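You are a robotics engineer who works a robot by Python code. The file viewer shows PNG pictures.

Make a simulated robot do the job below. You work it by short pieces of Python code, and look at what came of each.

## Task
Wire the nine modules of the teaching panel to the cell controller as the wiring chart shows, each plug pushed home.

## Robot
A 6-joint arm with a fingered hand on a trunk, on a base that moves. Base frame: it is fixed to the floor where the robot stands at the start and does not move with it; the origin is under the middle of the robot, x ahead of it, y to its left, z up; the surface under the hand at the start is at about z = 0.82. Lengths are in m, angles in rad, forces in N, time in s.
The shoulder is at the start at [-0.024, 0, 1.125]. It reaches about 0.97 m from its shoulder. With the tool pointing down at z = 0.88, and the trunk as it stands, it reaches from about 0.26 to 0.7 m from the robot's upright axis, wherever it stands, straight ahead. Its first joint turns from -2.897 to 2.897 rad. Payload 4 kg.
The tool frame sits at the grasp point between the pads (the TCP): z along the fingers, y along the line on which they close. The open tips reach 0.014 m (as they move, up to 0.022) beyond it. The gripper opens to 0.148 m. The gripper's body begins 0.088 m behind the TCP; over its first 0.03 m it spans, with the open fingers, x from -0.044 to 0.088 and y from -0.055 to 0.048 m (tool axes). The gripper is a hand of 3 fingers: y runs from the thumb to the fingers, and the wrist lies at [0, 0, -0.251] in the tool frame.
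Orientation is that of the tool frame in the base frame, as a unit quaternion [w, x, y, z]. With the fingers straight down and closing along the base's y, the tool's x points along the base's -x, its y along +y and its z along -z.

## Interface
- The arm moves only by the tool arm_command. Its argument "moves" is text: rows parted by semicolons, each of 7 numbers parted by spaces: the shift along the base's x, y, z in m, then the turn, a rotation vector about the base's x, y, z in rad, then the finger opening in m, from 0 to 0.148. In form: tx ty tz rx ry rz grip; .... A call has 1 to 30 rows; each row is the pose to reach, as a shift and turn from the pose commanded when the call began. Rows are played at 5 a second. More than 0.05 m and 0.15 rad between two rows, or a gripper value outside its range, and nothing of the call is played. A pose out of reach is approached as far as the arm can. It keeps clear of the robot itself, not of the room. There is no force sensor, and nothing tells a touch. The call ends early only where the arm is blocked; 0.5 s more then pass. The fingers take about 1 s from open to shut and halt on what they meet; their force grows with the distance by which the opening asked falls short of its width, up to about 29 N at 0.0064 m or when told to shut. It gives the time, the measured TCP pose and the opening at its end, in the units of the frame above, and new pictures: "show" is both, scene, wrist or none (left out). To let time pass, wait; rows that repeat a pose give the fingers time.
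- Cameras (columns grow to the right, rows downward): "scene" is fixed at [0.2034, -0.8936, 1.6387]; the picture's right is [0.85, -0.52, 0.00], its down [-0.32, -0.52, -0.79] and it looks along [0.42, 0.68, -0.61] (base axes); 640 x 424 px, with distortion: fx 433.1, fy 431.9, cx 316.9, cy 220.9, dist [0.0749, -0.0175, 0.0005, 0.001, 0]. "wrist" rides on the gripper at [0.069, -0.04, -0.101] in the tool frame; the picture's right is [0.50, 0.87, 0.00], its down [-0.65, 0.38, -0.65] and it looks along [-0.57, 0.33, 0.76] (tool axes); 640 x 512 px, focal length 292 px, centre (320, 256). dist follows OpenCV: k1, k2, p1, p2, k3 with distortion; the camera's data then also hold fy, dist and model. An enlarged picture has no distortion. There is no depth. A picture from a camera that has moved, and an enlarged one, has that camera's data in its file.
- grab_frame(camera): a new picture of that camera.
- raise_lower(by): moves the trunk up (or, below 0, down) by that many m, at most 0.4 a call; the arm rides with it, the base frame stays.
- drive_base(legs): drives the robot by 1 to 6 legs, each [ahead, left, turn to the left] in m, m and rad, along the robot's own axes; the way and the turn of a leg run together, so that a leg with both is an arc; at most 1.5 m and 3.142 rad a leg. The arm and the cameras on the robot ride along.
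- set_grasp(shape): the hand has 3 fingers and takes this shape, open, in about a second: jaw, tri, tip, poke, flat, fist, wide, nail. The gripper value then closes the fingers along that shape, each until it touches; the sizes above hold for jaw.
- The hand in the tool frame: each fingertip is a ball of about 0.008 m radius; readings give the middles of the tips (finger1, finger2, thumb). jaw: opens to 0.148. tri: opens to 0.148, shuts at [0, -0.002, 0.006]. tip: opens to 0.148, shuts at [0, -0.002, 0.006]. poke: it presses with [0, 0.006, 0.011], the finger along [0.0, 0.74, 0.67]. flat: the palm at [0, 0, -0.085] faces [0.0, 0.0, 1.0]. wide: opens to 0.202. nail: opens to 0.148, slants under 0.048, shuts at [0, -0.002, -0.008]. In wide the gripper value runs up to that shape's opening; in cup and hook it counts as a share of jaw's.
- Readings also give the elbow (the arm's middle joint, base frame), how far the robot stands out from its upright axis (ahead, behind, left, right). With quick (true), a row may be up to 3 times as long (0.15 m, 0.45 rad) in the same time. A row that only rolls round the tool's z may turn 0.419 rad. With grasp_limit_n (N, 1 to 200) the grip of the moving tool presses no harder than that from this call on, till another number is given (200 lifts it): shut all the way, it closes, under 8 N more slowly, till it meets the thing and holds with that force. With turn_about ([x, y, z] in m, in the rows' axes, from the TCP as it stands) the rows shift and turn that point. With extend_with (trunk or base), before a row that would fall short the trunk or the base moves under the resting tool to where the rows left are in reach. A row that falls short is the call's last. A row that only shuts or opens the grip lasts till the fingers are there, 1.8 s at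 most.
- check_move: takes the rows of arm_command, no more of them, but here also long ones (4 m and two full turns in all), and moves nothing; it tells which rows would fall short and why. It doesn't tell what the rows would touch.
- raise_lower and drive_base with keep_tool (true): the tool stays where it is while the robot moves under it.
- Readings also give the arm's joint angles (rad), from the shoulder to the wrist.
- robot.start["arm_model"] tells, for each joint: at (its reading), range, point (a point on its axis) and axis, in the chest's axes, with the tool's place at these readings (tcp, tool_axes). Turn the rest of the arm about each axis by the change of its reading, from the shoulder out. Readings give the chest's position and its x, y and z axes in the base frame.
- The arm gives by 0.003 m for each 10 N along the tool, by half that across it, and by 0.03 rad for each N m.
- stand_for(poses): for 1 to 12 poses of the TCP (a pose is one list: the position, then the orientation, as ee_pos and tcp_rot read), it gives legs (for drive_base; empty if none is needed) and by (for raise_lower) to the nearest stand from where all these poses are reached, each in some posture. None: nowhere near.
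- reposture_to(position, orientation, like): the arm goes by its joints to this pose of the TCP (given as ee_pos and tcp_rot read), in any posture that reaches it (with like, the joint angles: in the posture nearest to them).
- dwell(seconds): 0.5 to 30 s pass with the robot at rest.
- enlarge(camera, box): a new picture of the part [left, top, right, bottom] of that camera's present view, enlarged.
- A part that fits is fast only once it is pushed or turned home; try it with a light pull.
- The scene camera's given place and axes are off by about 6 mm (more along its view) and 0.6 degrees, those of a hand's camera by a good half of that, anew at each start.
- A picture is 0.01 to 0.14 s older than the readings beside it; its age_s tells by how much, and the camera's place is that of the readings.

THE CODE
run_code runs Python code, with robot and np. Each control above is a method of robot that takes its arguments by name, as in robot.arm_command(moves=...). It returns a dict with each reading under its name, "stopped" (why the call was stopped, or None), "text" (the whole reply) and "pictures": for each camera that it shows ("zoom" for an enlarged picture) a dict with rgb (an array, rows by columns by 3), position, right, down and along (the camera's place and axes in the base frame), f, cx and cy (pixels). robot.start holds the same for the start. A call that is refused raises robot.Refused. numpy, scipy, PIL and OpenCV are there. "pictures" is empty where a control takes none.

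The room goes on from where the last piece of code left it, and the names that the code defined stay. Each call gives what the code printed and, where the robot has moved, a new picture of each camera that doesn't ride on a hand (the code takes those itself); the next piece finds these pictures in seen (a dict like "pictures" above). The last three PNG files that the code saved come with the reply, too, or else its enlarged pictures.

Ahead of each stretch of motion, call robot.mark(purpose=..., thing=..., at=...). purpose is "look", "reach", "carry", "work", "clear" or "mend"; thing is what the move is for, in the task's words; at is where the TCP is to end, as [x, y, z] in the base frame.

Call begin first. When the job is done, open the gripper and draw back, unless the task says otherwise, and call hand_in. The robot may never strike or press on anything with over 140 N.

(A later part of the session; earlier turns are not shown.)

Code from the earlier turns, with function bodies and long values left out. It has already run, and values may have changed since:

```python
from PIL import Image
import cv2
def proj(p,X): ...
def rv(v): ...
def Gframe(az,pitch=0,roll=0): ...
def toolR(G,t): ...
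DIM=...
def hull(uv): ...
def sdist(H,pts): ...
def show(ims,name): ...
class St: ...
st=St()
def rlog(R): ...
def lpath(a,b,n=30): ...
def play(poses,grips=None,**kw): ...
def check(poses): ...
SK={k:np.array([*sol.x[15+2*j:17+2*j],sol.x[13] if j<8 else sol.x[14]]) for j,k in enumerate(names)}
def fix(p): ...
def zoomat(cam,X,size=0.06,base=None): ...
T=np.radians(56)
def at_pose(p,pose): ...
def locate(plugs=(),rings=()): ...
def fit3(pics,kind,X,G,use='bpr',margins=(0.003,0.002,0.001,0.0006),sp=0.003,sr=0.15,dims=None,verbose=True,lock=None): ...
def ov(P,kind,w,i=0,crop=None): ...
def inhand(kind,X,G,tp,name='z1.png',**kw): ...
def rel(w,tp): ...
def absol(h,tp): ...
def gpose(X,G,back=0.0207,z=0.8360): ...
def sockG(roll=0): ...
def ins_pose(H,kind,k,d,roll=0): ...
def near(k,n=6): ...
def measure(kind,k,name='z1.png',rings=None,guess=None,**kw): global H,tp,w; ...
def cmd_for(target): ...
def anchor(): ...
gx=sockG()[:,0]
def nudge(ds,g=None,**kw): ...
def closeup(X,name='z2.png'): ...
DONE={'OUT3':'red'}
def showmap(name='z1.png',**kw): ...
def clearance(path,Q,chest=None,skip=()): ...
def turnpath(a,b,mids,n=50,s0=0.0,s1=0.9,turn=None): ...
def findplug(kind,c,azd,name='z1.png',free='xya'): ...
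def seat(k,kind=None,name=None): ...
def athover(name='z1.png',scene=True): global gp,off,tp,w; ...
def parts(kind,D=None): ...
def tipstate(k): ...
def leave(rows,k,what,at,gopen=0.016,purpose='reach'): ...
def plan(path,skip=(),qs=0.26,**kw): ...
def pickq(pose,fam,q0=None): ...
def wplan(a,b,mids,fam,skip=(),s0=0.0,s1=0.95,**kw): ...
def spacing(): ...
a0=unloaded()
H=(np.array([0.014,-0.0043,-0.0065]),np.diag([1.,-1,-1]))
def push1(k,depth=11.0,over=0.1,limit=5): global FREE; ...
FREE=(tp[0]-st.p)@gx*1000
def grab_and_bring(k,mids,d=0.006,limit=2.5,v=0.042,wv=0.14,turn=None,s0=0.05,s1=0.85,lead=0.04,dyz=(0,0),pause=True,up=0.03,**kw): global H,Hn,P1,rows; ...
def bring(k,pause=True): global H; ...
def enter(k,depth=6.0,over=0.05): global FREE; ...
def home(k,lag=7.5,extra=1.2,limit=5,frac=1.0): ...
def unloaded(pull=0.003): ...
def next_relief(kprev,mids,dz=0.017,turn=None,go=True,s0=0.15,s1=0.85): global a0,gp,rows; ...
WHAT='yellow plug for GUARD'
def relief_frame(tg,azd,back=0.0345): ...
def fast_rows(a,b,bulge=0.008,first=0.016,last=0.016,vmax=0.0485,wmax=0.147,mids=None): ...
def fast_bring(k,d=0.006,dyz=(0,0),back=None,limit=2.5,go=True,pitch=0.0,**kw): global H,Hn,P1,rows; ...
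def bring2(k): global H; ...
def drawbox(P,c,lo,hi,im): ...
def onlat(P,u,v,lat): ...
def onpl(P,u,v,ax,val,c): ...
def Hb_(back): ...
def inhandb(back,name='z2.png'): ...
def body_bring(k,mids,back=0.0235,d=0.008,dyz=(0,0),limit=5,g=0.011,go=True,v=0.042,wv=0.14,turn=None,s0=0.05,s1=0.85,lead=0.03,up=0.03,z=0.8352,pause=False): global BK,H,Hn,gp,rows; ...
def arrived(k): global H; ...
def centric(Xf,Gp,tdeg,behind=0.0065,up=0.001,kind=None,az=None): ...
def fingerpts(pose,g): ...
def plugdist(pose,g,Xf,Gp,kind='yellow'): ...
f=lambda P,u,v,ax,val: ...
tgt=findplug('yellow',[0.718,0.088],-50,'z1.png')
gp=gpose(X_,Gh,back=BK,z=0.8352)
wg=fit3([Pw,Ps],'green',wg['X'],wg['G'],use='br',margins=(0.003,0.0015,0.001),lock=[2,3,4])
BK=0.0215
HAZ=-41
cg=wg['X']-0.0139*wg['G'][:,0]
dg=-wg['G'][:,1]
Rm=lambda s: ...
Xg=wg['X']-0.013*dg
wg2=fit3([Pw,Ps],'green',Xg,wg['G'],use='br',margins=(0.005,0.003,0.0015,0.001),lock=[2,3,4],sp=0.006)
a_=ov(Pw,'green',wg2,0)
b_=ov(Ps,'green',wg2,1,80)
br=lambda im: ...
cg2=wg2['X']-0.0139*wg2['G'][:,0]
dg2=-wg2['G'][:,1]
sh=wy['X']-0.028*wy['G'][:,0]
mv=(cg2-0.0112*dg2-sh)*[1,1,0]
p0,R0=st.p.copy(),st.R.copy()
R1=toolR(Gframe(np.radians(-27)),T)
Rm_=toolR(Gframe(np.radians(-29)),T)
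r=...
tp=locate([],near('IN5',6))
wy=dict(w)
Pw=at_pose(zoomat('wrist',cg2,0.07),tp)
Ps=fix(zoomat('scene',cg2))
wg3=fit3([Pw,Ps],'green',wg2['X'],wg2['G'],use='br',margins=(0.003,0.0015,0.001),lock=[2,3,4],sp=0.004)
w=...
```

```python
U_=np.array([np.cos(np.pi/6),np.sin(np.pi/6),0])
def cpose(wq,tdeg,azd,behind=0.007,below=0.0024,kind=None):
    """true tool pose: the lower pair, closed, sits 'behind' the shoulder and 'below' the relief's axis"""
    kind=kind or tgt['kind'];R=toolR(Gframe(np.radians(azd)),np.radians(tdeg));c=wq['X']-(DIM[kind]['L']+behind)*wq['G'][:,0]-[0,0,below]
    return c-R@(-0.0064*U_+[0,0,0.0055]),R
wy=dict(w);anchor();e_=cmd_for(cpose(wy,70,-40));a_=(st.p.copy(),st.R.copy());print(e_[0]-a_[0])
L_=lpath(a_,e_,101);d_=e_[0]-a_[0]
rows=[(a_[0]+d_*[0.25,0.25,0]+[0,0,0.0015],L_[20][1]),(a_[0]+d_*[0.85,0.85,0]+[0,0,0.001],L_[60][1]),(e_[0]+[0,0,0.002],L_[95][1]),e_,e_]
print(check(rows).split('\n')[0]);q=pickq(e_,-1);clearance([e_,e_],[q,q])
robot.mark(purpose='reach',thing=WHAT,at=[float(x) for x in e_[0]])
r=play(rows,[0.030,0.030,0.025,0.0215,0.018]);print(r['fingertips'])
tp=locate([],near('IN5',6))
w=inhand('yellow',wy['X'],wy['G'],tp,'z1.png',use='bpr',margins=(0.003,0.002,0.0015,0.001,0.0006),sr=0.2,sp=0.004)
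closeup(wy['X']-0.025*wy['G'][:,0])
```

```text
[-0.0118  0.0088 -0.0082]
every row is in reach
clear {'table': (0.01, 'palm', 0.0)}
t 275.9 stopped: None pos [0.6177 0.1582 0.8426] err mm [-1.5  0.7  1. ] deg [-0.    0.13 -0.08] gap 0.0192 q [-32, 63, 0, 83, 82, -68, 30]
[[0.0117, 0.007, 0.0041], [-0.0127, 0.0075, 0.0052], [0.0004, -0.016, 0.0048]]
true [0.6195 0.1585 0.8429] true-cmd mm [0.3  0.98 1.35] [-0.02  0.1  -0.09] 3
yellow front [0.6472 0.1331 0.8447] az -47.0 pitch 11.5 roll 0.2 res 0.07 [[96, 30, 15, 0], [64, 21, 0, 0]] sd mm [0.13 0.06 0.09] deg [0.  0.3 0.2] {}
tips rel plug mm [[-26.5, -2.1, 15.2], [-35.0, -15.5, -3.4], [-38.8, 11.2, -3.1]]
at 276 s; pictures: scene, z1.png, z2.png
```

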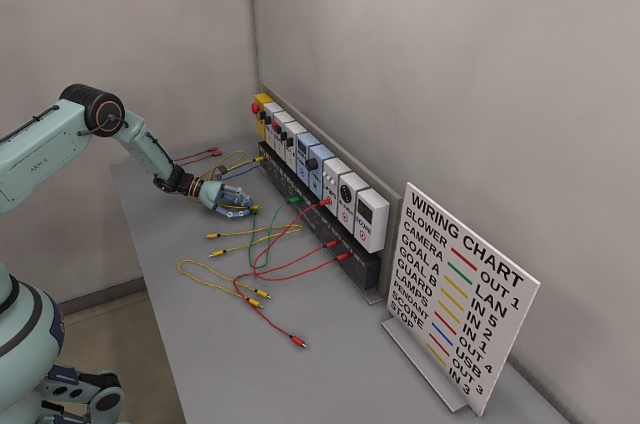

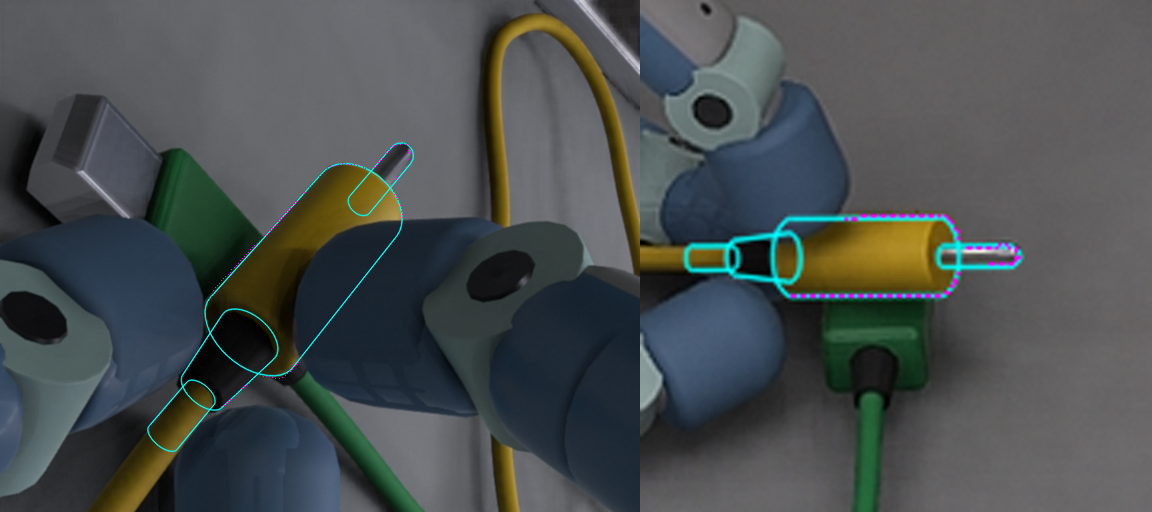

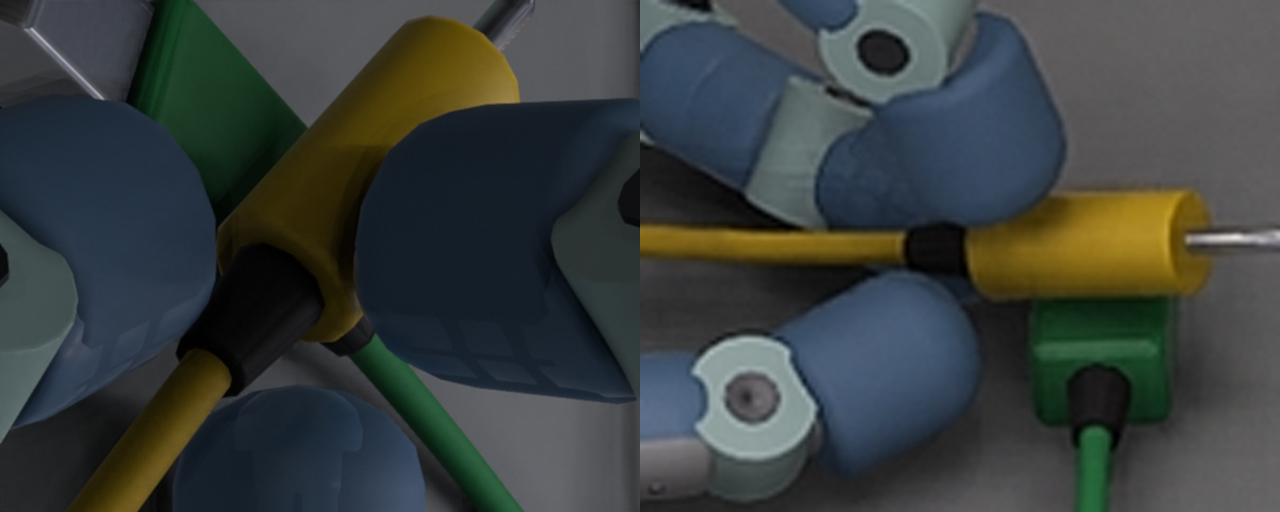

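```python
wy=dict(w);anchor();Gp=Gframe(wy['a'])
e_=(st.p+0.002*Gp[:,1]+0.0012*Gp[:,0],st.R.copy())
def about(pose,tdeg,azd,dp):
    R=toolR(Gframe(np.radians(azd)),np.radians(tdeg));c=pose[0]+pose[1]@[0,0,0.0055]+np.array(dp);return c-R@[0,0,0.0055],R
r=play([e_]*4,[0.0148,0.004,0.004,0.004],grasp_limit_n=5);print(r['fingertips'],'spacing %.1f'%spacing())
robot.mark(purpose='carry',thing=WHAT,at=[float(x) for x in SK['GUARD']-0.045*gx])
r=play([about(e_,72,-40,[0,0,0.005]),about(e_,78,-38,[0,0,0.014]),about(e_,84,-36,[0,0,0.028])]);print(r['fingertips'],'spacing %.1f'%spacing())
tp=locate([],near('IN5',6))
Xg=tp[0]+tp[1]@[0,0,0.0055];Gg=Gframe(np.radians(-40),np.radians(0))
w=inhand('yellow',Xg+0.0345*Gg[:,0],Gg,tp,'z1.png',use='bpr',margins=(0.008,0.005,0.003,0.002,0.0015,0.001,0.0006),sr=0.3,sp=0.006)
closeup(Xg+0.01*Gg[:,0]);print(np.round(tp[1].T@w['G'][:,0],3),np.round(tp[1].T@(w['X']-tp[0])*1000,1))
```

```text
t 277.2 stopped: None pos [0.6209 0.1592 0.8411] err mm [-0.6  1.2 -0.5] deg [ 0.   -0.05 -0.15] gap 0.0084 q [-32, 64, 0, 82, 82, -68, 30]
[[0.0094, 0.0058, 0.0065], [-0.0094, 0.0063, 0.0049], [-0.0001, -0.0107, 0.005]] spacing 19.4
t 278.4 stopped: None pos [0.6209 0.1595 0.868 ] err mm [-0.1  1.6 -0.3] deg [-0.13  0.09 -0.16] gap 0.008 q [-33, 67, 0, 84, 71, -80, 37]
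[[0.0067, 0.004, 0.0044], [-0.0094, 0.0063, 0.0049], [-0.0001, -0.0107, 0.005]] spacing 19.4
true [0.6214 0.1591 0.8682] true-cmd mm [ 0.45  1.25 -0.08] [-0.12  0.2  -0.02] 4
yellow front [0.6531 0.1349 0.8658] az -31.1 pitch -3.4 roll 0.3 res 0.09 [[48, 4, 8, 0], [70, 23, 0, 0]] sd mm [0.15 0.1  0.08] deg [0.  0.3 0.5] {}
tips rel plug mm [[-35.0, 3.8, 7.6], [-35.9, -6.2, -5.2], [-34.2, 13.1, -5.7]]
[ 0.083 -0.05   0.995] [ 1.2  1.7 39.9]
at 278 s; pictures: scene, z1.png, z2.png
```

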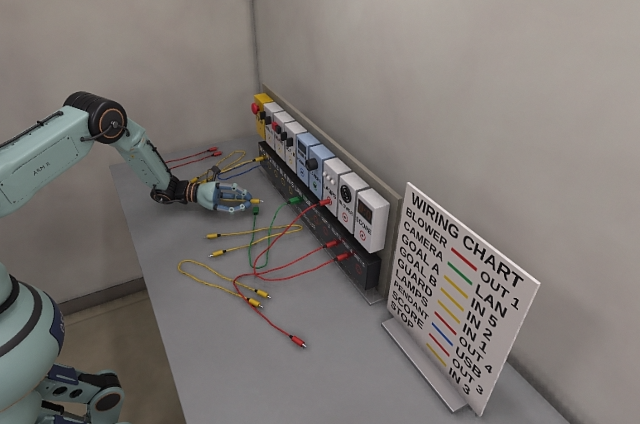

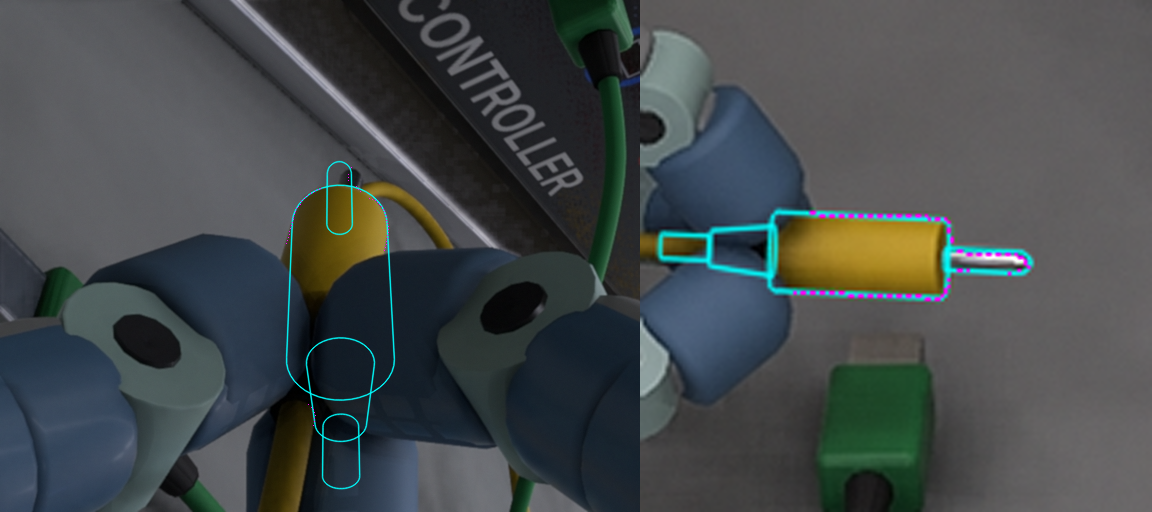

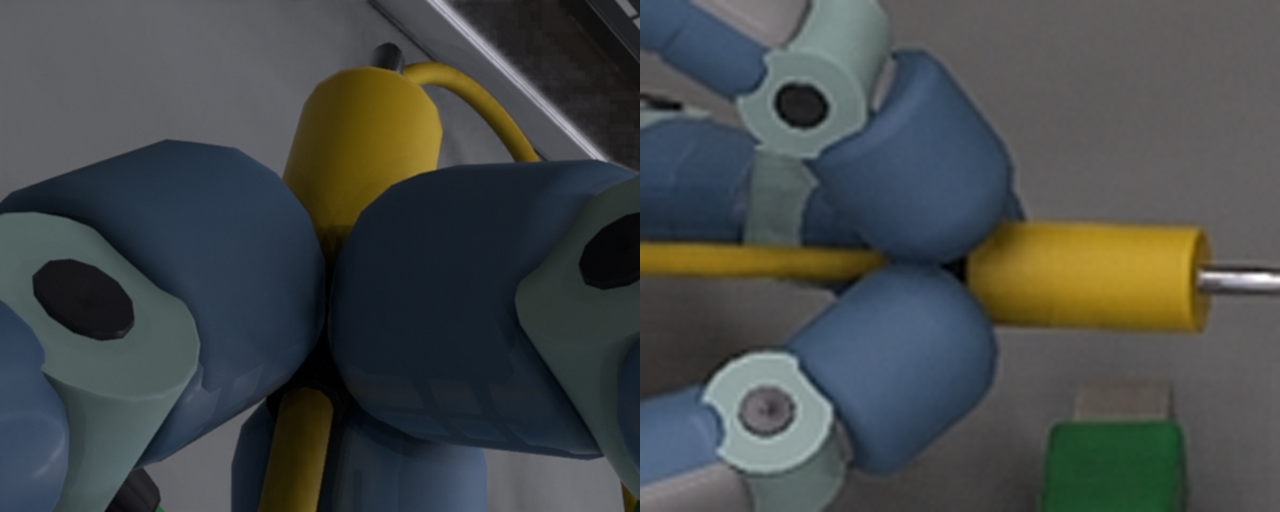

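```python
def cfit(kind=None,name='z1.png',starts=None,Hg=None,scene=True,roll=0.0):
    """plug held in the centric grip: best of a few starts"""
    global w,H
    kind=kind or tgt['kind'];L=DIM[kind]['L'];c=tp[0]+tp[1]@(np.mean(st.r['fingertips'],0)*[0.5,0.5,1])
    G0=np.stack([tp[1][:,2],np.cross(tp[1]@U_,tp[1][:,2]),tp[1]@U_],1)@rv([roll,0,0])
    Pw=at_pose(zoomat('wrist',c+0.022*G0[:,0],0.06),tp);Ps=fix(zoomat('scene',c+0.02*G0[:,0]));pics=[Pw,Ps] if scene else [Pw];out=[]
    S=[absol(Hg,tp)] if Hg else []
    for pt_,yw in starts or[(0,0),(7,0),(-6,0),(3,6),(3,-6)]:
        G_=G0@Gframe(np.radians(yw),np.radians(pt_));S.append((c+(L+0.0068)*G_[:,0],G_))
    for X_,G_ in S:
        try: f_=fit3(pics,kind,X_,G_,use='bp',margins=(0.004,0.003,0.002,0.001,0.0006),sp=0.002,sr=0.1,verbose=False)
        except Exception as e_: continue
        good=0
        for p_,e in zip(pics,f_['E']):
            sc=p_['f']/((f_['X']-p_['position'])@p_['along'])
            for q_,ee in zip(parts(kind),e):
                if len(ee): good+=np.sum(np.exp(-(sdist(hull(proj(p_,f_['X']+q_@f_['G'].T)),ee)/sc/0.00015)**2/2))
        lat=np.linalg.norm(((c-f_['X'])@f_['G'])[1:]);out.append((good-20*max(0,lat*1000-1.5),lat,f_))
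    out.sort(key=lambda o:-o[0]);w=out[0][2];H=rel(w,tp);d_=G0.T@w['G'][:,0]
    print('scores',[round(o[0]) for o in out],'in hand: pitch up %.1f yaw %.1f'%tuple(np.degrees([np.arcsin(d_[2]),np.arctan2(d_[1],d_[0])])),'world az %.1f pitch %.1f'%tuple(np.degrees([w['a'],w['p']])),[[len(q_) for q_ in e] for e in w['E']],'sd',np.round(w['sd'][:3]*1000,2))
    print('tips rel plug mm',[np.round(w['G'].T@(tp[0]+tp[1]@np.array(t_)-w['X'])*1000,1).tolist() for t_ in st.r['fingertips']])
    if name: show([ov(Pw,kind,w,0)]+([ov(Ps,kind,w,1,80)] if scene else []),name)
    return out[0][0]
cfit()
```

```text
scores [101, 101, 100, 100, 100] in hand: pitch up 7.6 yaw -2.2 world az -38.2 pitch 1.5 [[53, 14, 0, 0], [70, 20, 0, 0]] sd [0.11 0.08 0.07]
tips rel plug mm [[-34.2, -0.2, 10.4], [-35.0, -10.4, -2.3], [-35.7, 9.0, -2.9]]
at 278 s; pictures: z1.png
```

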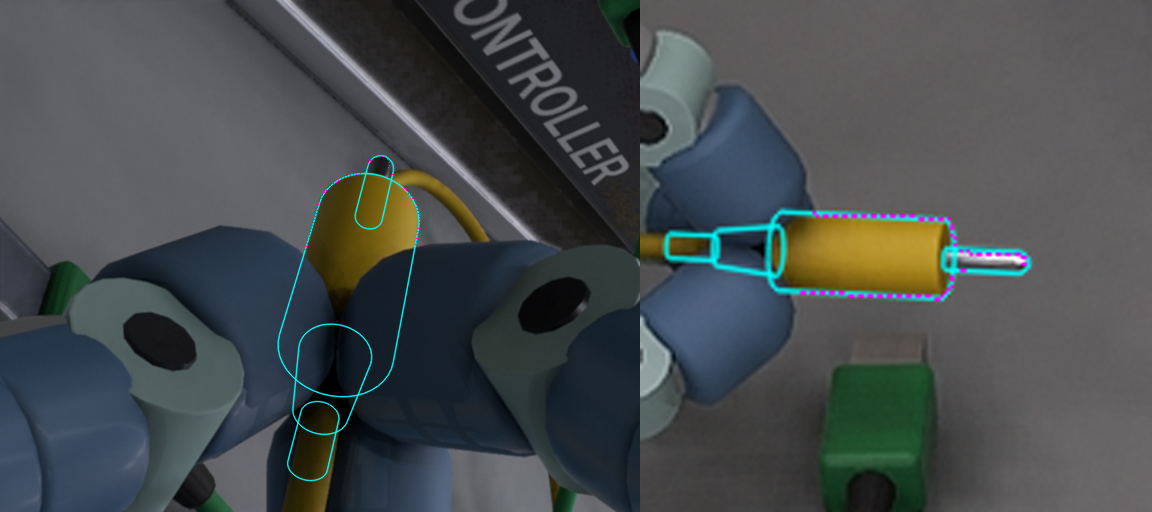

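```python
k='GUARD';anchor()
e_=cmd_for(ins_pose(H,'yellow',k,0.007));a_=(st.p.copy(),st.R.copy())
path=turnpath(a_,e_,[a_[0]+[0.005,0.002,0.05],e_[0]-0.035*gx+[0,0,0.0]],s0=0.0,s1=0.85)
rows=plan(path,v=0.04,w=0.12);c_=check(rows).split('\n')[0];print(c_)
def cmeasure(k,name='z1.png',rings=None,**kw):
    global tp
    kind=tgt['kind'];tp=locate([],rings or near(k,8));s_=cfit(kind,name,Hg=H,**kw);G=sockG()
    e=G.T@(w['X']+DIM[kind]['pl']*w['G'][:,0]-SK[k])*1000;a_=np.degrees(rlog(G.T@w['G']));anchor()
    print('TIP rel socket mm',np.round(e,2),'front gap %.2f'%(-(G.T@(w['X']-SK[k]))[0]*1000),'roll,pitch(down+),yaw',np.round(a_,1),tipstate(k)[1].round(1));return e
if 'every row' in c_:
    robot.mark(purpose='carry',thing=WHAT,at=[float(x) for x in e_[0]])
    r=play(rows);print(r['fingertips'],'spacing %.1f'%spacing());cmeasure(k);closeup(SK[k]-0.015*gx)
```

```text
q start [-33, 66, 0, 84, 71, -80, 37] end [-21, 43, 0, 103, 27, -60, 45] min|q6| 60 limit margin 35 ikerr 0.0000
clear {'panel': (0.037, 'tips', 1.0), 'knobs': (0.041, 'tips', 1.0), 'table': (0.006, 'wrist', 0.0)}
7 rows
every row is in reach
t 280.2 stopped: None pos [0.6888 0.1758 1.0097] err mm [-0.1  1.9  0.7] deg [-0.05 -0.05 -0.04] gap 0.0084 q [-21, 43, 0, 103, 27, -60, 45]
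[[0.0061, 0.0024, 0.0031], [-0.0082, 0.0053, 0.0052], [-0.0001, -0.0107, 0.005]] spacing 17.9
true [0.6896 0.1741 1.0094] true-cmd mm [0.78 0.17 0.44] [-0.21 -0.08 -0.1 ] 7
scores [80, 79, 78, 78, 78, 77] in hand: pitch up 8.9 yaw -1.0 world az -3.1 pitch 1.5 [[56, 8, 0, 0], [60, 28, 0, 0]] sd [0.14 0.07 0.06]
tips rel plug mm [[-35.9, 1.0, 9.8], [-35.4, -8.5, -1.5], [-36.0, 9.4, -2.2]]
TIP rel socket mm [-6.09 -0.47  1.32] front gap 19.78 roll,pitch(down+),yaw [-1.1 -1.5  1.1] [-51.8  -1.4   0.2]
at 280 s; pictures: scene, z1.png, z2.png
```

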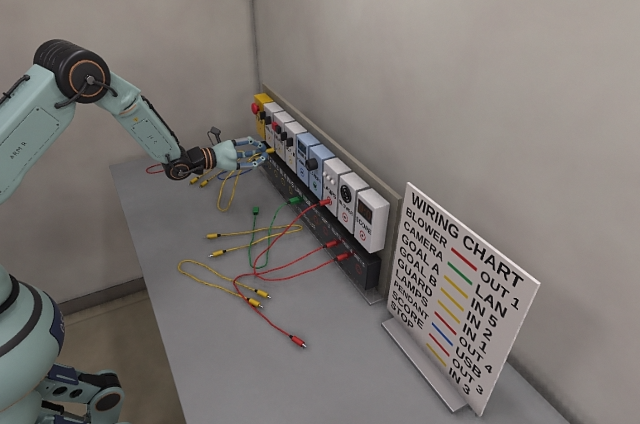

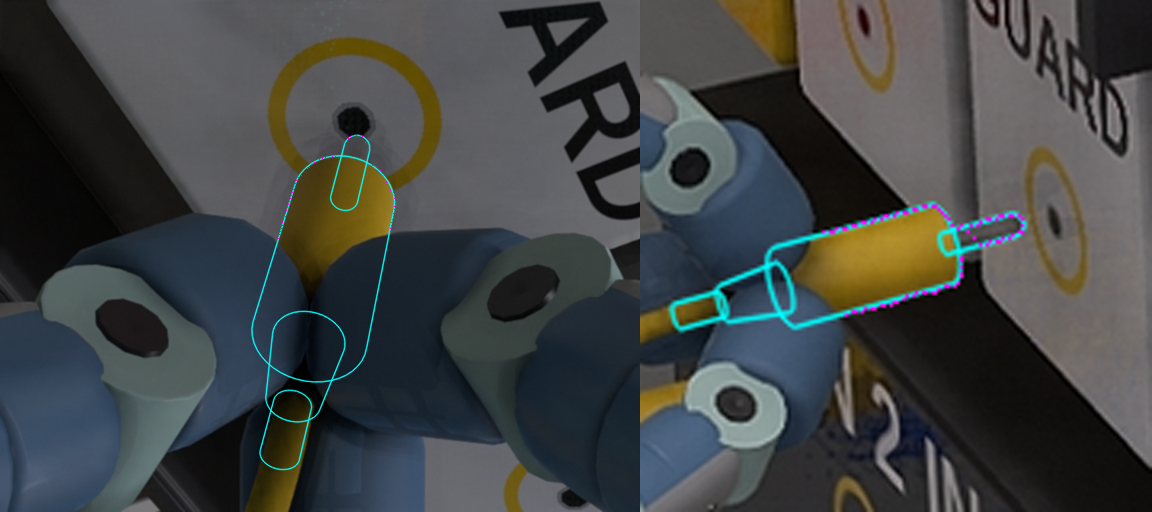

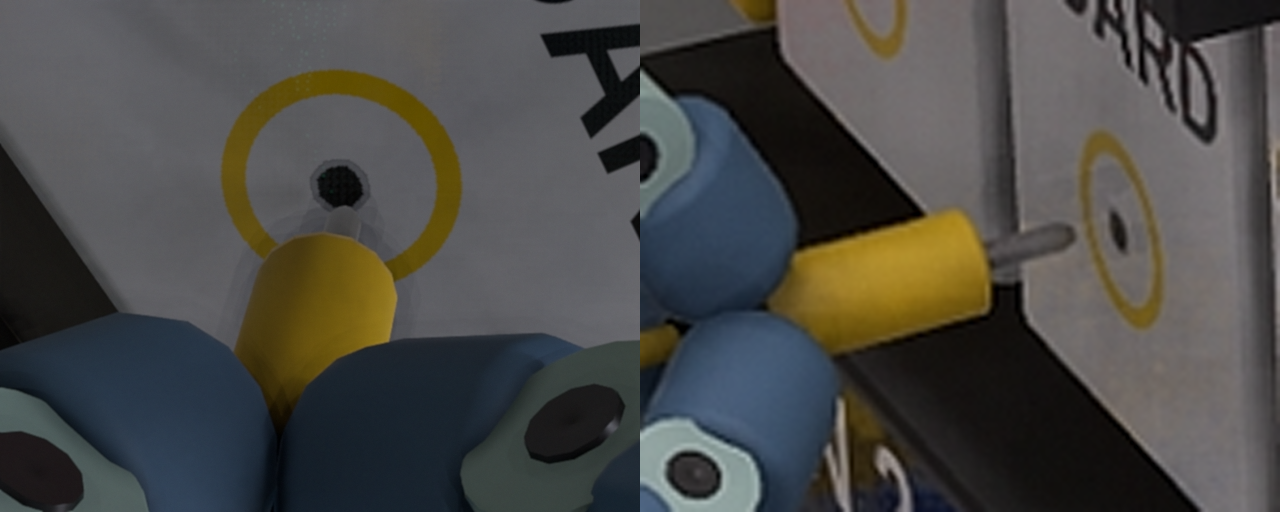

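```python
def cin(k,depth,**kw):
    """measure a plug whose pin is (partly) in the socket"""
    global tp
    kind=tgt['kind'];tp=locate([],near(k,8));G=sockG();Xg=SK[k]-(DIM[kind]['pl']-depth*0.001)*G[:,0]
    measure(kind,k,use='b',guess=(Xg,G),margins=(0.005,0.004,0.003,0.002,0.001,0.0006),**kw)
def center(k,depth=6.0,over=0.05):
    global FREE
    FREE=(tp[0]-st.p)@sockG()[:,0]*1000
    tip,tail=tipstate(k);d=-tip[0];c=-tip[1:]*(1+over);s=-tail[1:];kind=tgt['kind']
    robot.mark(purpose='work',thing=WHAT+': push into '+k,at=[float(x) for x in ins_pose(H,kind,k,-DIM[kind]['pl'])[0]])
    rows=[[max(0,d-3.0),c[0],c[1]],[d-0.8,c[0],c[1]],[d+2.2,c[0],c[1]],[d+depth,0.7*c[0]+0.3*s[0],0.7*c[1]+0.3*s[1]]]
    r=nudge(rows);print(r['fingertips']);cin(k,3);closeup(SK[k]-0.012*gx)
    print('lag %.1f'%(FREE-(tp[0]-st.p)@sockG()[:,0]*1000),tipstate(k))
center(k)
```

```text
t 281.5 stopped: None pos [0.6988 0.1743 1.0075] err mm [-2.2  0.5 -0.5] deg [-0.05 -0.05 -0.04] gap 0.0068 q [-21, 44, 0, 101, 27, -58, 45]
[[0.0072, 0.0031, 0.0045], [-0.0082, 0.0053, 0.0052], [0.0002, -0.0115, 0.0063]]
true [0.7    0.1741 1.0082] true-cmd mm [-1.    0.28  0.26] [-0.21 -0.05 -0.08] 7
true [0.7    0.1741 1.0082] true-cmd mm [-1.01  0.29  0.27] [-0.21 -0.05 -0.08] 7
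yellow front [0.7397 0.1715 1.0055] az -3.8 pitch 1.5 roll -0.0 res 0.06 [[48, 0, 0, 0], [58, 0, 0, 0]] sd mm [0.14 0.13 0.1 ] deg [0.  0.8 1.2] {}
tips rel plug mm [[-34.1, 1.1, 10.7], [-35.0, -8.7, -1.4], [-34.6, 10.1, -2.9]]
TIP rel socket mm [ 3.93 -0.16  0.25] front gap 9.77 roll,pitch(down+),yaw [-0.  -1.5  0.4]
lag 1.8 (array([ 3.925 , -0.1647,  0.2496]), array([-41.7589,  -0.5172,  -0.9105]))
at 281 s; pictures: scene, z1.png, z2.png
```

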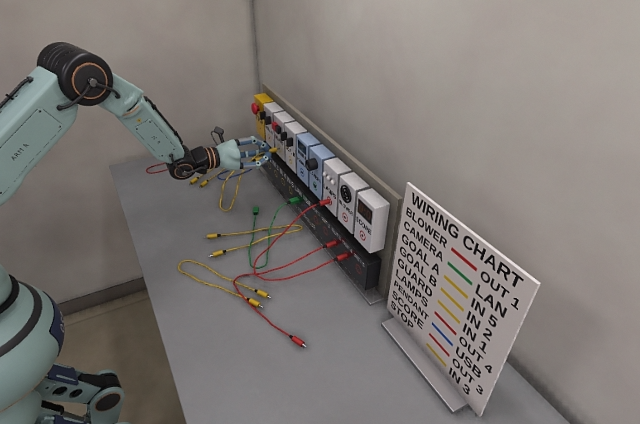

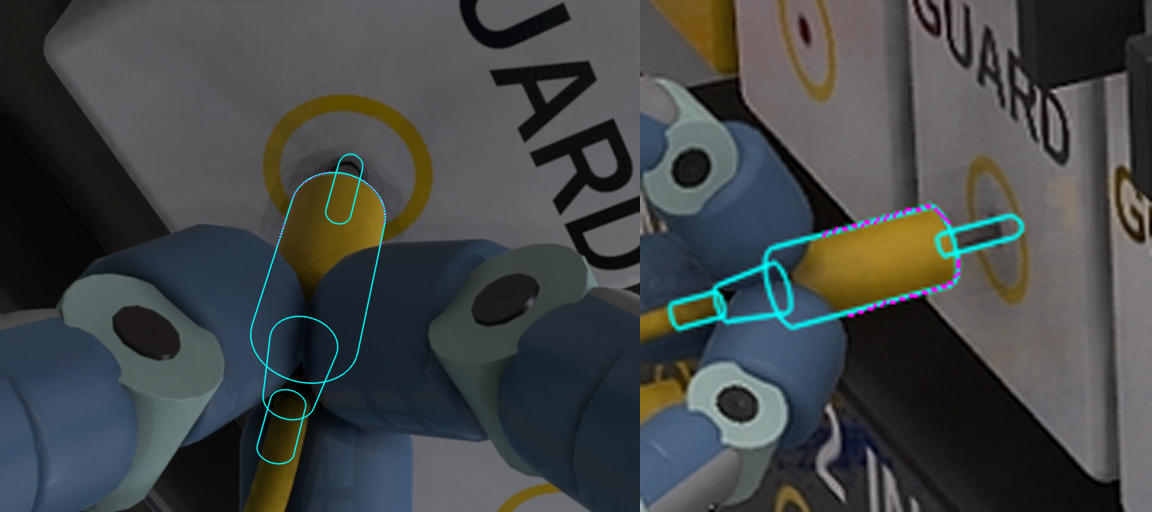

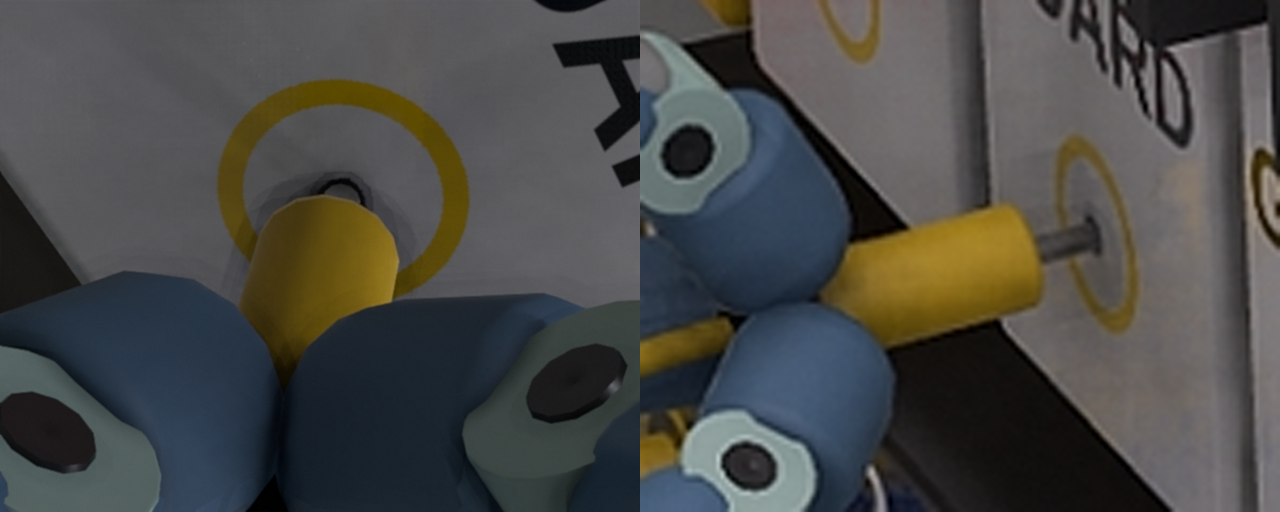

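```python
def chome(k,lag=7.0,extra=1.0,limit=8,frac=1.0):
    kind=tgt['kind'];tip,tail=tipstate(k);s=-tail[1:];rem=DIM[kind]['pl']*1000+0.3-tip[0];now=FREE-(tp[0]-st.p)@sockG()[:,0]*1000
    dl=max(0,lag-now);tot=(rem+dl+extra)*frac;yb=st.r['robot x, y, heading'][1];side=-0.9*(SK[k][1]-yb+0.1)*dl*frac
    print('advance',round(tot,1),'tail',np.round(s,1),'side',round(side,1))
    fs=(0.22,0.5,0.78,1.0) if tot>12 else (0.4,0.78,1.0)
    r=nudge([[tot*f_,s[0]*min(1,f_*1.6)+side*max(0,min(1,f_*1.6-0.6)),s[1]*min(1,f_*1.5)] for f_ in fs],grasp_limit_n=limit);print(r['fingertips'])
    cin(k,DIM[kind]['pl']*1000-(1-frac)*rem);closeup(SK[k]-0.01*gx)
    print('lag %.1f'%(FREE-(tp[0]-st.p)@sockG()[:,0]*1000),tipstate(k))
chome(k)
```

```text
advance 16.3 tail [0.5 0.9] side -1.3
t 282.6 stopped: None pos [0.7104 0.1728 1.0092] err mm [-6.8  1.   0.3] deg [-0.05 -0.05 -0.04] gap 0.0068 q [-20, 45, 0, 99, 27, -57, 44]
[[0.0053, 0.003, 0.0044], [-0.0083, 0.005, 0.0049], [0.001, -0.0109, 0.0044]]
true [0.7108 0.1732 1.01  ] true-cmd mm [-6.37  1.33  1.16] [-0.27 -0.01 -0.06] 7
true [0.7108 0.1732 1.01  ] true-cmd mm [-6.37  1.33  1.16] [-0.27 -0.01 -0.06] 7
yellow front [0.7494 0.1709 1.0058] az -4.6 pitch 0.6 roll 0.0 res 0.06 [[53, 0, 0, 0], [56, 0, 0, 0]] sd mm [0.13 0.15 0.1 ] deg [0.  0.9 1.6] {}
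tips rel plug mm [[-33.4, -0.5, 10.0], [-34.0, -9.1, -0.7], [-35.3, 9.3, -0.6]]
TIP rel socket mm [13.66 -0.28  0.33] front gap 0.04 roll,pitch(down+),yaw [ 0.  -0.6 -0.3]
lag 7.2 (array([13.6637, -0.2774,  0.3291]), array([-32.0331,  -0.0103,  -0.143 ]))
at 283 s; pictures: scene, z1.png, z2.png
```

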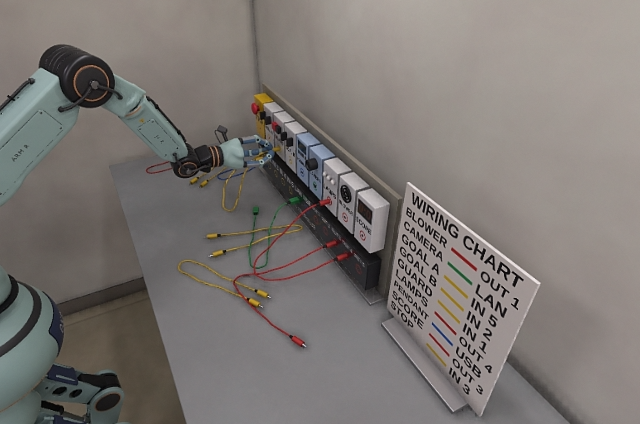

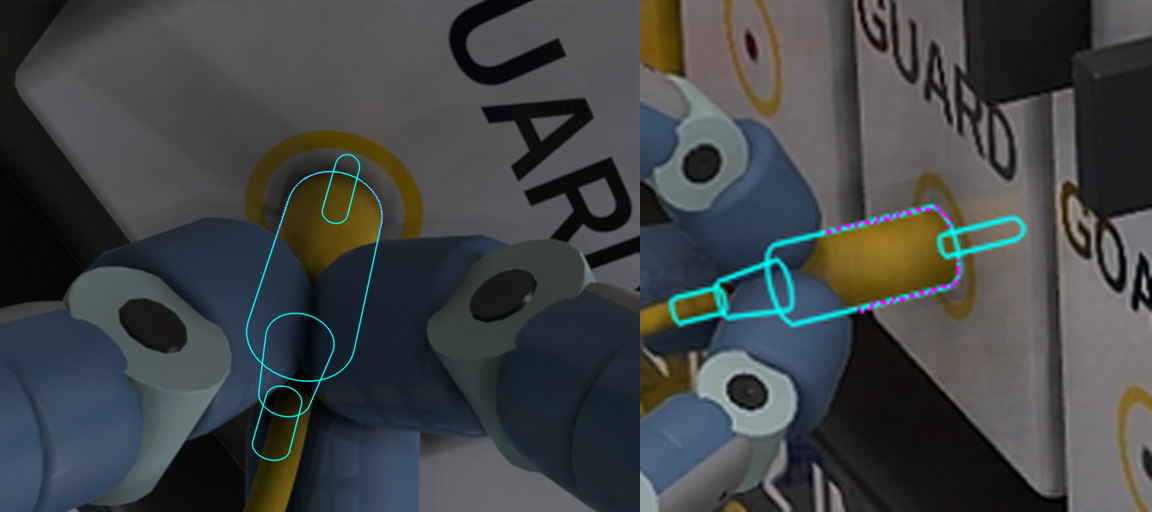

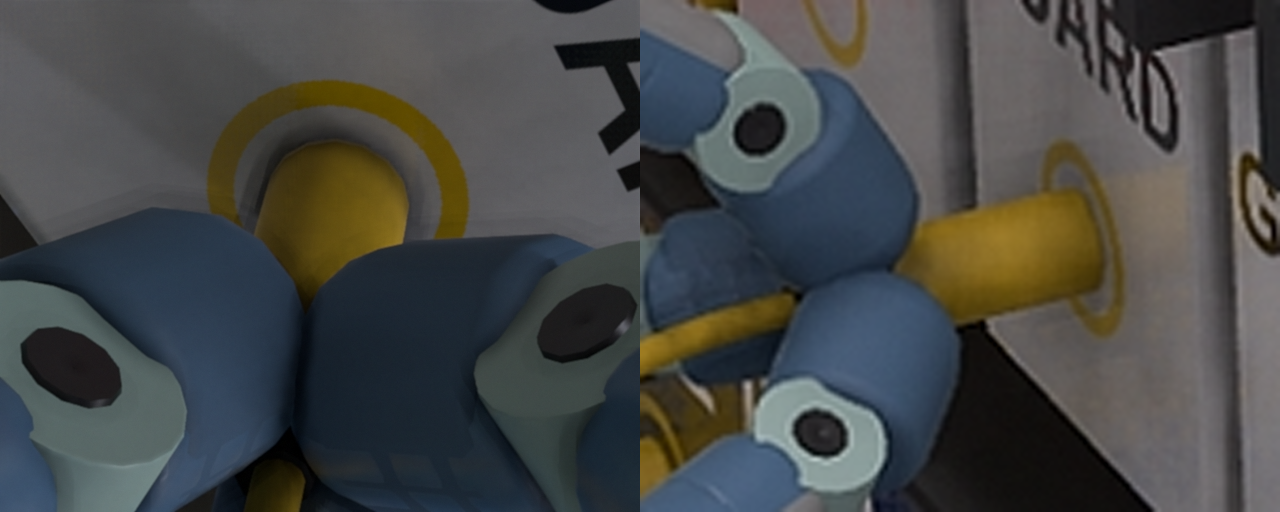

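```python
r=nudge([[2.2,-0.5,-0.3]]);print(r['fingertips']);cin(k,13.7);print('lag %.1f'%(FREE-(tp[0]-st.p)@sockG()[:,0]*1000),tipstate(k))
tgt_prev=tgt
tgt=findplug('red',[0.508,-0.355],-73,'z2.png')
im,g=showmap('z3.png',x0=0.27,x1=0.92,y0=-0.55,y1=0.45)
```

```text
t 282.9 stopped: None pos [0.7107 0.1725 1.0092] err mm [-8.6  1.3  0.6] deg [-0.21 -0.05 -0.02] gap 0.0071 q [-20, 45, 0, 98, 27, -57, 44]
[[0.0051, 0.0031, 0.0027], [-0.0083, 0.005, 0.0049], [-0.0002, -0.0113, 0.0053]]
true [0.7111 0.1729 1.0101] true-cmd mm [-8.21  1.72  1.54] [-0.29 -0.02 -0.03] 7
true [0.7111 0.1729 1.0101] true-cmd mm [-8.21  1.72  1.54] [-0.29 -0.02 -0.03] 7
yellow front [0.7494 0.1709 1.0058] az -4.8 pitch 0.7 roll 0.0 res 0.06 [[52, 0, 0, 0], [55, 0, 0, 0]] sd mm [0.14 0.16 0.1 ] deg [0.  1.  1.8] {}
tips rel plug mm [[-34.7, -1.1, 10.3], [-33.7, -9.5, -0.5], [-34.3, 8.7, -1.9]]
TIP rel socket mm [13.67 -0.3   0.32] front gap 0.03 roll,pitch(down+),yaw [ 0.  -0.7 -0.5]
lag 9.1 (array([13.6691, -0.3045,  0.3217]), array([-32.026 ,   0.103 ,  -0.2041]))
red front [ 0.5116 -0.3665  0.8273] az -69.5 pitch -0.0 roll 0.0 res 0.04 [[115, 0, 25, 0]] sd mm [0.1  0.06 0.01] deg [0.  0.  0.2] {}
at 283 s; pictures: scene, z1.png, z2.png, z3.png
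```

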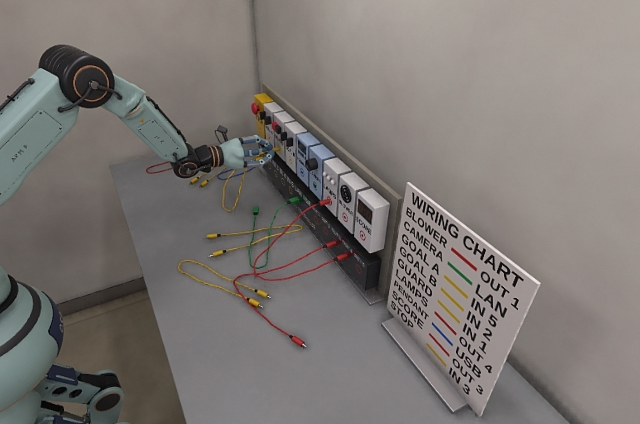

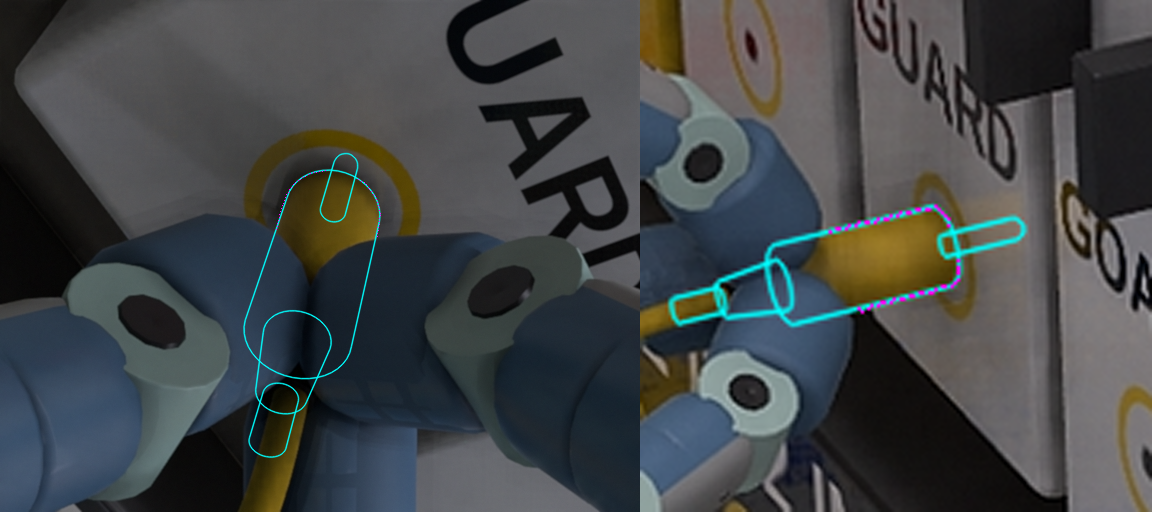

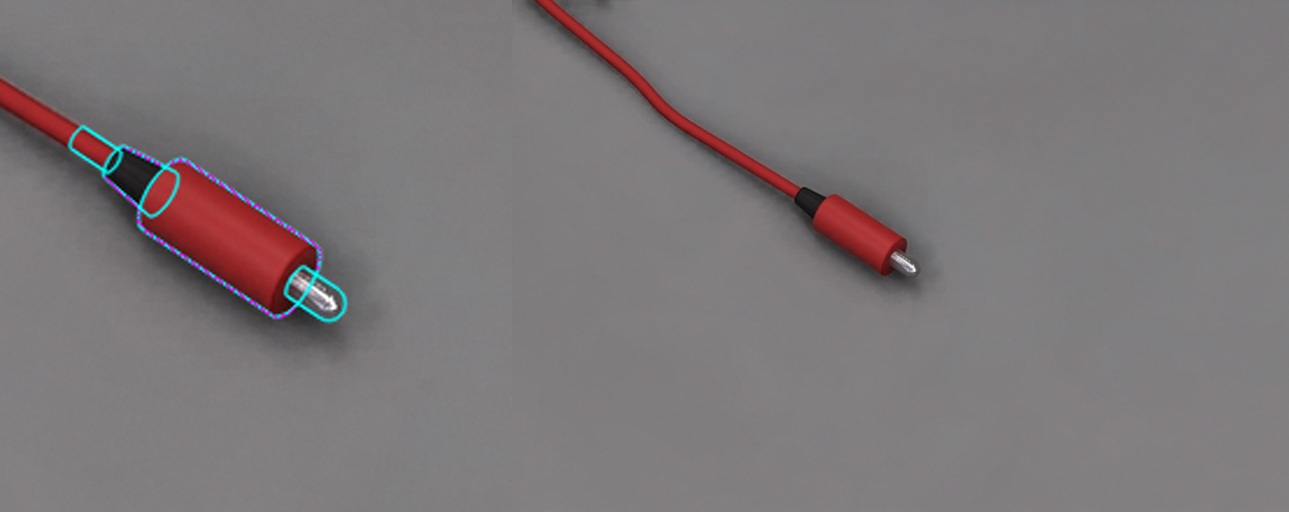

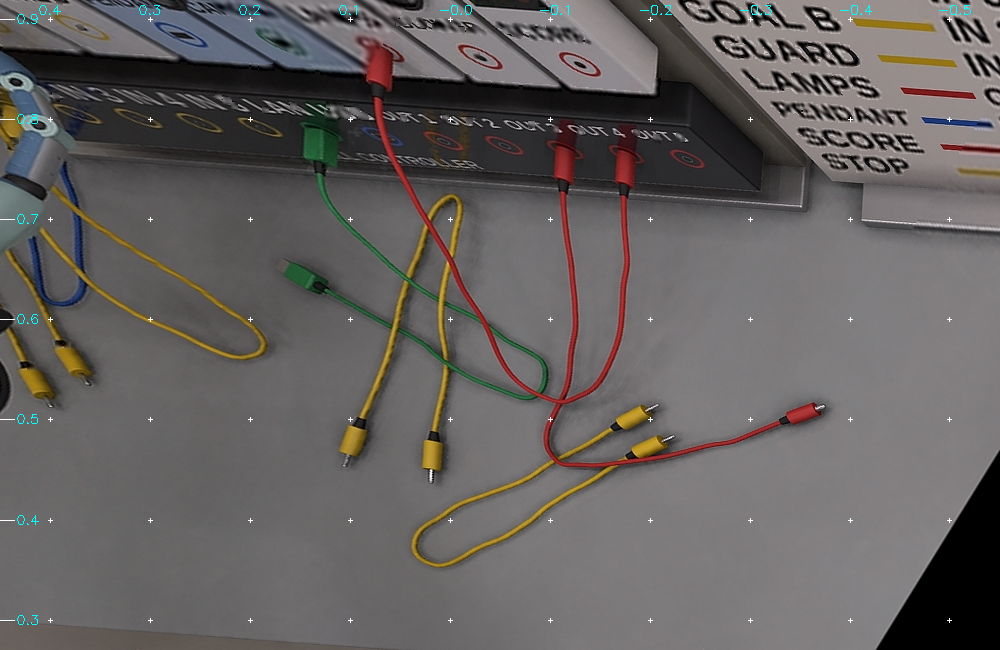

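```python
DONE['GUARD']='yellow';kprev='GUARD';k='SCORE';WHAT='red plug for SCORE'
def next_body(kprev,mids,haz=None,bk=0.0215,dz=0.018,go=True,gopen=0.023,s0=0.15,s1=0.9,pull=0.002,fam=-1,turn=None,usew=False):
    global gp,a0,rows,BK,HAZ
    HAZ=np.degrees(tgt['a']) if haz is None else haz;BK=bk
    X_,Gh=relief_frame(tgt,HAZ,BK);gp=gpose(X_,Gh,back=BK,z=0.835);hov=(gp[0]+[0,0,dz],gp[1]);a0=unloaded(pull)
    M=[a0[0]-0.06*gx+[0,0,0.015]]+[np.array(m) for m in mids]+[hov[0]+[0,0,0.05]]
    rows=wplan(a0,hov,M,fam,skip=[kprev],s0=0.1) if usew else plan(turnpath(a0,hov,M,s0=s0,s1=s1,turn=turn),skip=[kprev])
    c_=check([a0]+rows).split('\n')[0];print(c_)
    if not go or 'every row' not in c_: return
    leave(rows,kprev,WHAT,gp[0],gopen=gopen);im=seat(kprev);athover();show([im],'z2.png')
next_body(kprev,[(0.52,0.08,1.07),(0.48,-0.28,1.03)],haz=-62,go=False)
print([np.round(p_,3).tolist() for p_,_ in rows])
```

```text
q start [-20, 45, 0, 99, 27, -57, 44] end [20, 47, 0, 109, 52, -42, 46] min|q6| 41 limit margin 13 ikerr 0.0000
clear {'panel': (0.018, 'tips', 0.0), 'board': (0.058, 'tips', 0.0), 'knobs': (0.026, 'knuckle', 0.0), 'table': (0.046, 'palm', 1.0)}
18 rows
every row is in reach
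[[0.689, 0.172, 1.014], [0.655, 0.153, 1.023], [0.628, 0.125, 1.028], [0.605, 0.093, 1.032], [0.585, 0.058, 1.032], [0.569, 0.022, 1.031], [0.554, -0.015, 1.028], [0.542, -0.053, 1.023], [0.531, -0.091, 1.016], [0.522, -0.128, 1.007], [0.515, -0.166, 0.996], [0.509, -0.203, 0.983], [0.505, -0.239, 0.967], [0.502, -0.274, 0.947], [0.501, -0.306, 0.923], [0.502, -0.332, 0.894], [0.504, -0.345, 0.865], [0.504, -0.346, 0.853]]
at 283 s; pictures: scene
```

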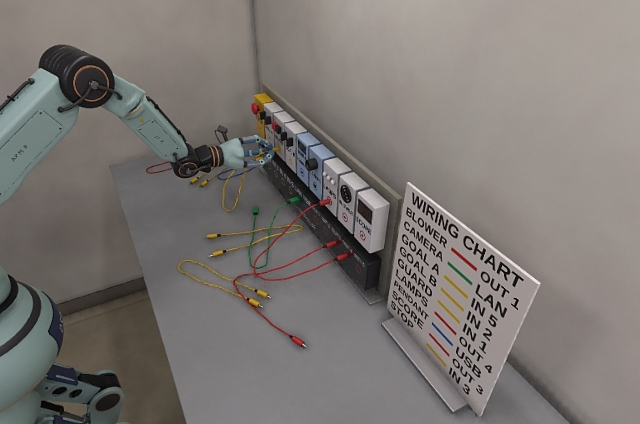

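```python
next_body(kprev,[st.p-0.12*gx+[0,0,0.05],(0.51,0.02,1.07),(0.48,-0.28,1.03)],haz=-62)
```

```text
q start [-20, 45, 0, 99, 27, -57, 44] end [20, 47, 0, 109, 52, -42, 46] min|q6| 41 limit margin 16 ikerr 0.0000
clear {'panel': (0.018, 'tips', 0.0), 'board': (0.058, 'tips', 0.0), 'knobs': (0.026, 'knuckle', 0.0), 'table': (0.046, 'palm', 1.0)}
19 rows
every row is in reach
t 283.8 stopped: None pos [0.7088 0.1732 1.0088] err mm [ 0.9 -1.   0.2] deg [-0.11 -0.15 -0.09] gap 0.0061 q [-20, 45, 0, 99, 27, -57, 45]
t 288.9 stopped: None pos [ 0.5033 -0.3448  0.8534] err mm [-0.8  1.6  0.4] deg [ 0.11 -0.02 -0.03] gap 0.0243 q [20, 47, 0, 109, 52, -43, 46]
GUARD front gap mm 0.08 [86, 0, 6, 0]
red front [ 0.5109 -0.3669  0.8273] az -69.7 pitch -0.0 roll 0.0 res 0.03 [[96, 0, 21, 0]] sd mm [0.14 0.07 0.01] deg [0.  0.  0.2] {}
red front [ 0.5117 -0.3665  0.8273] az -69.5 pitch -0.0 roll 0.0 res 0.05 [[94, 0, 12, 0]] sd mm [0.11 0.07 0.01] deg [0.  0.  0.2] {}
red front [ 0.5115 -0.3666  0.8273] az -69.7 pitch -0.0 roll 0.0 res 0.03 [[96, 0, 21, 0]] sd mm [0.15 0.07 0.01] deg [0.  0.  0.2] {}
true-cmd [0.  0.7 0.2]
tips rel plug mm [[-6.2, 2.0, 38.4], [-20.8, -16.3, 14.3], [-25.5, 18.3, 14.8]]
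at 289 s; pictures: scene, z1.png, z2.png
```

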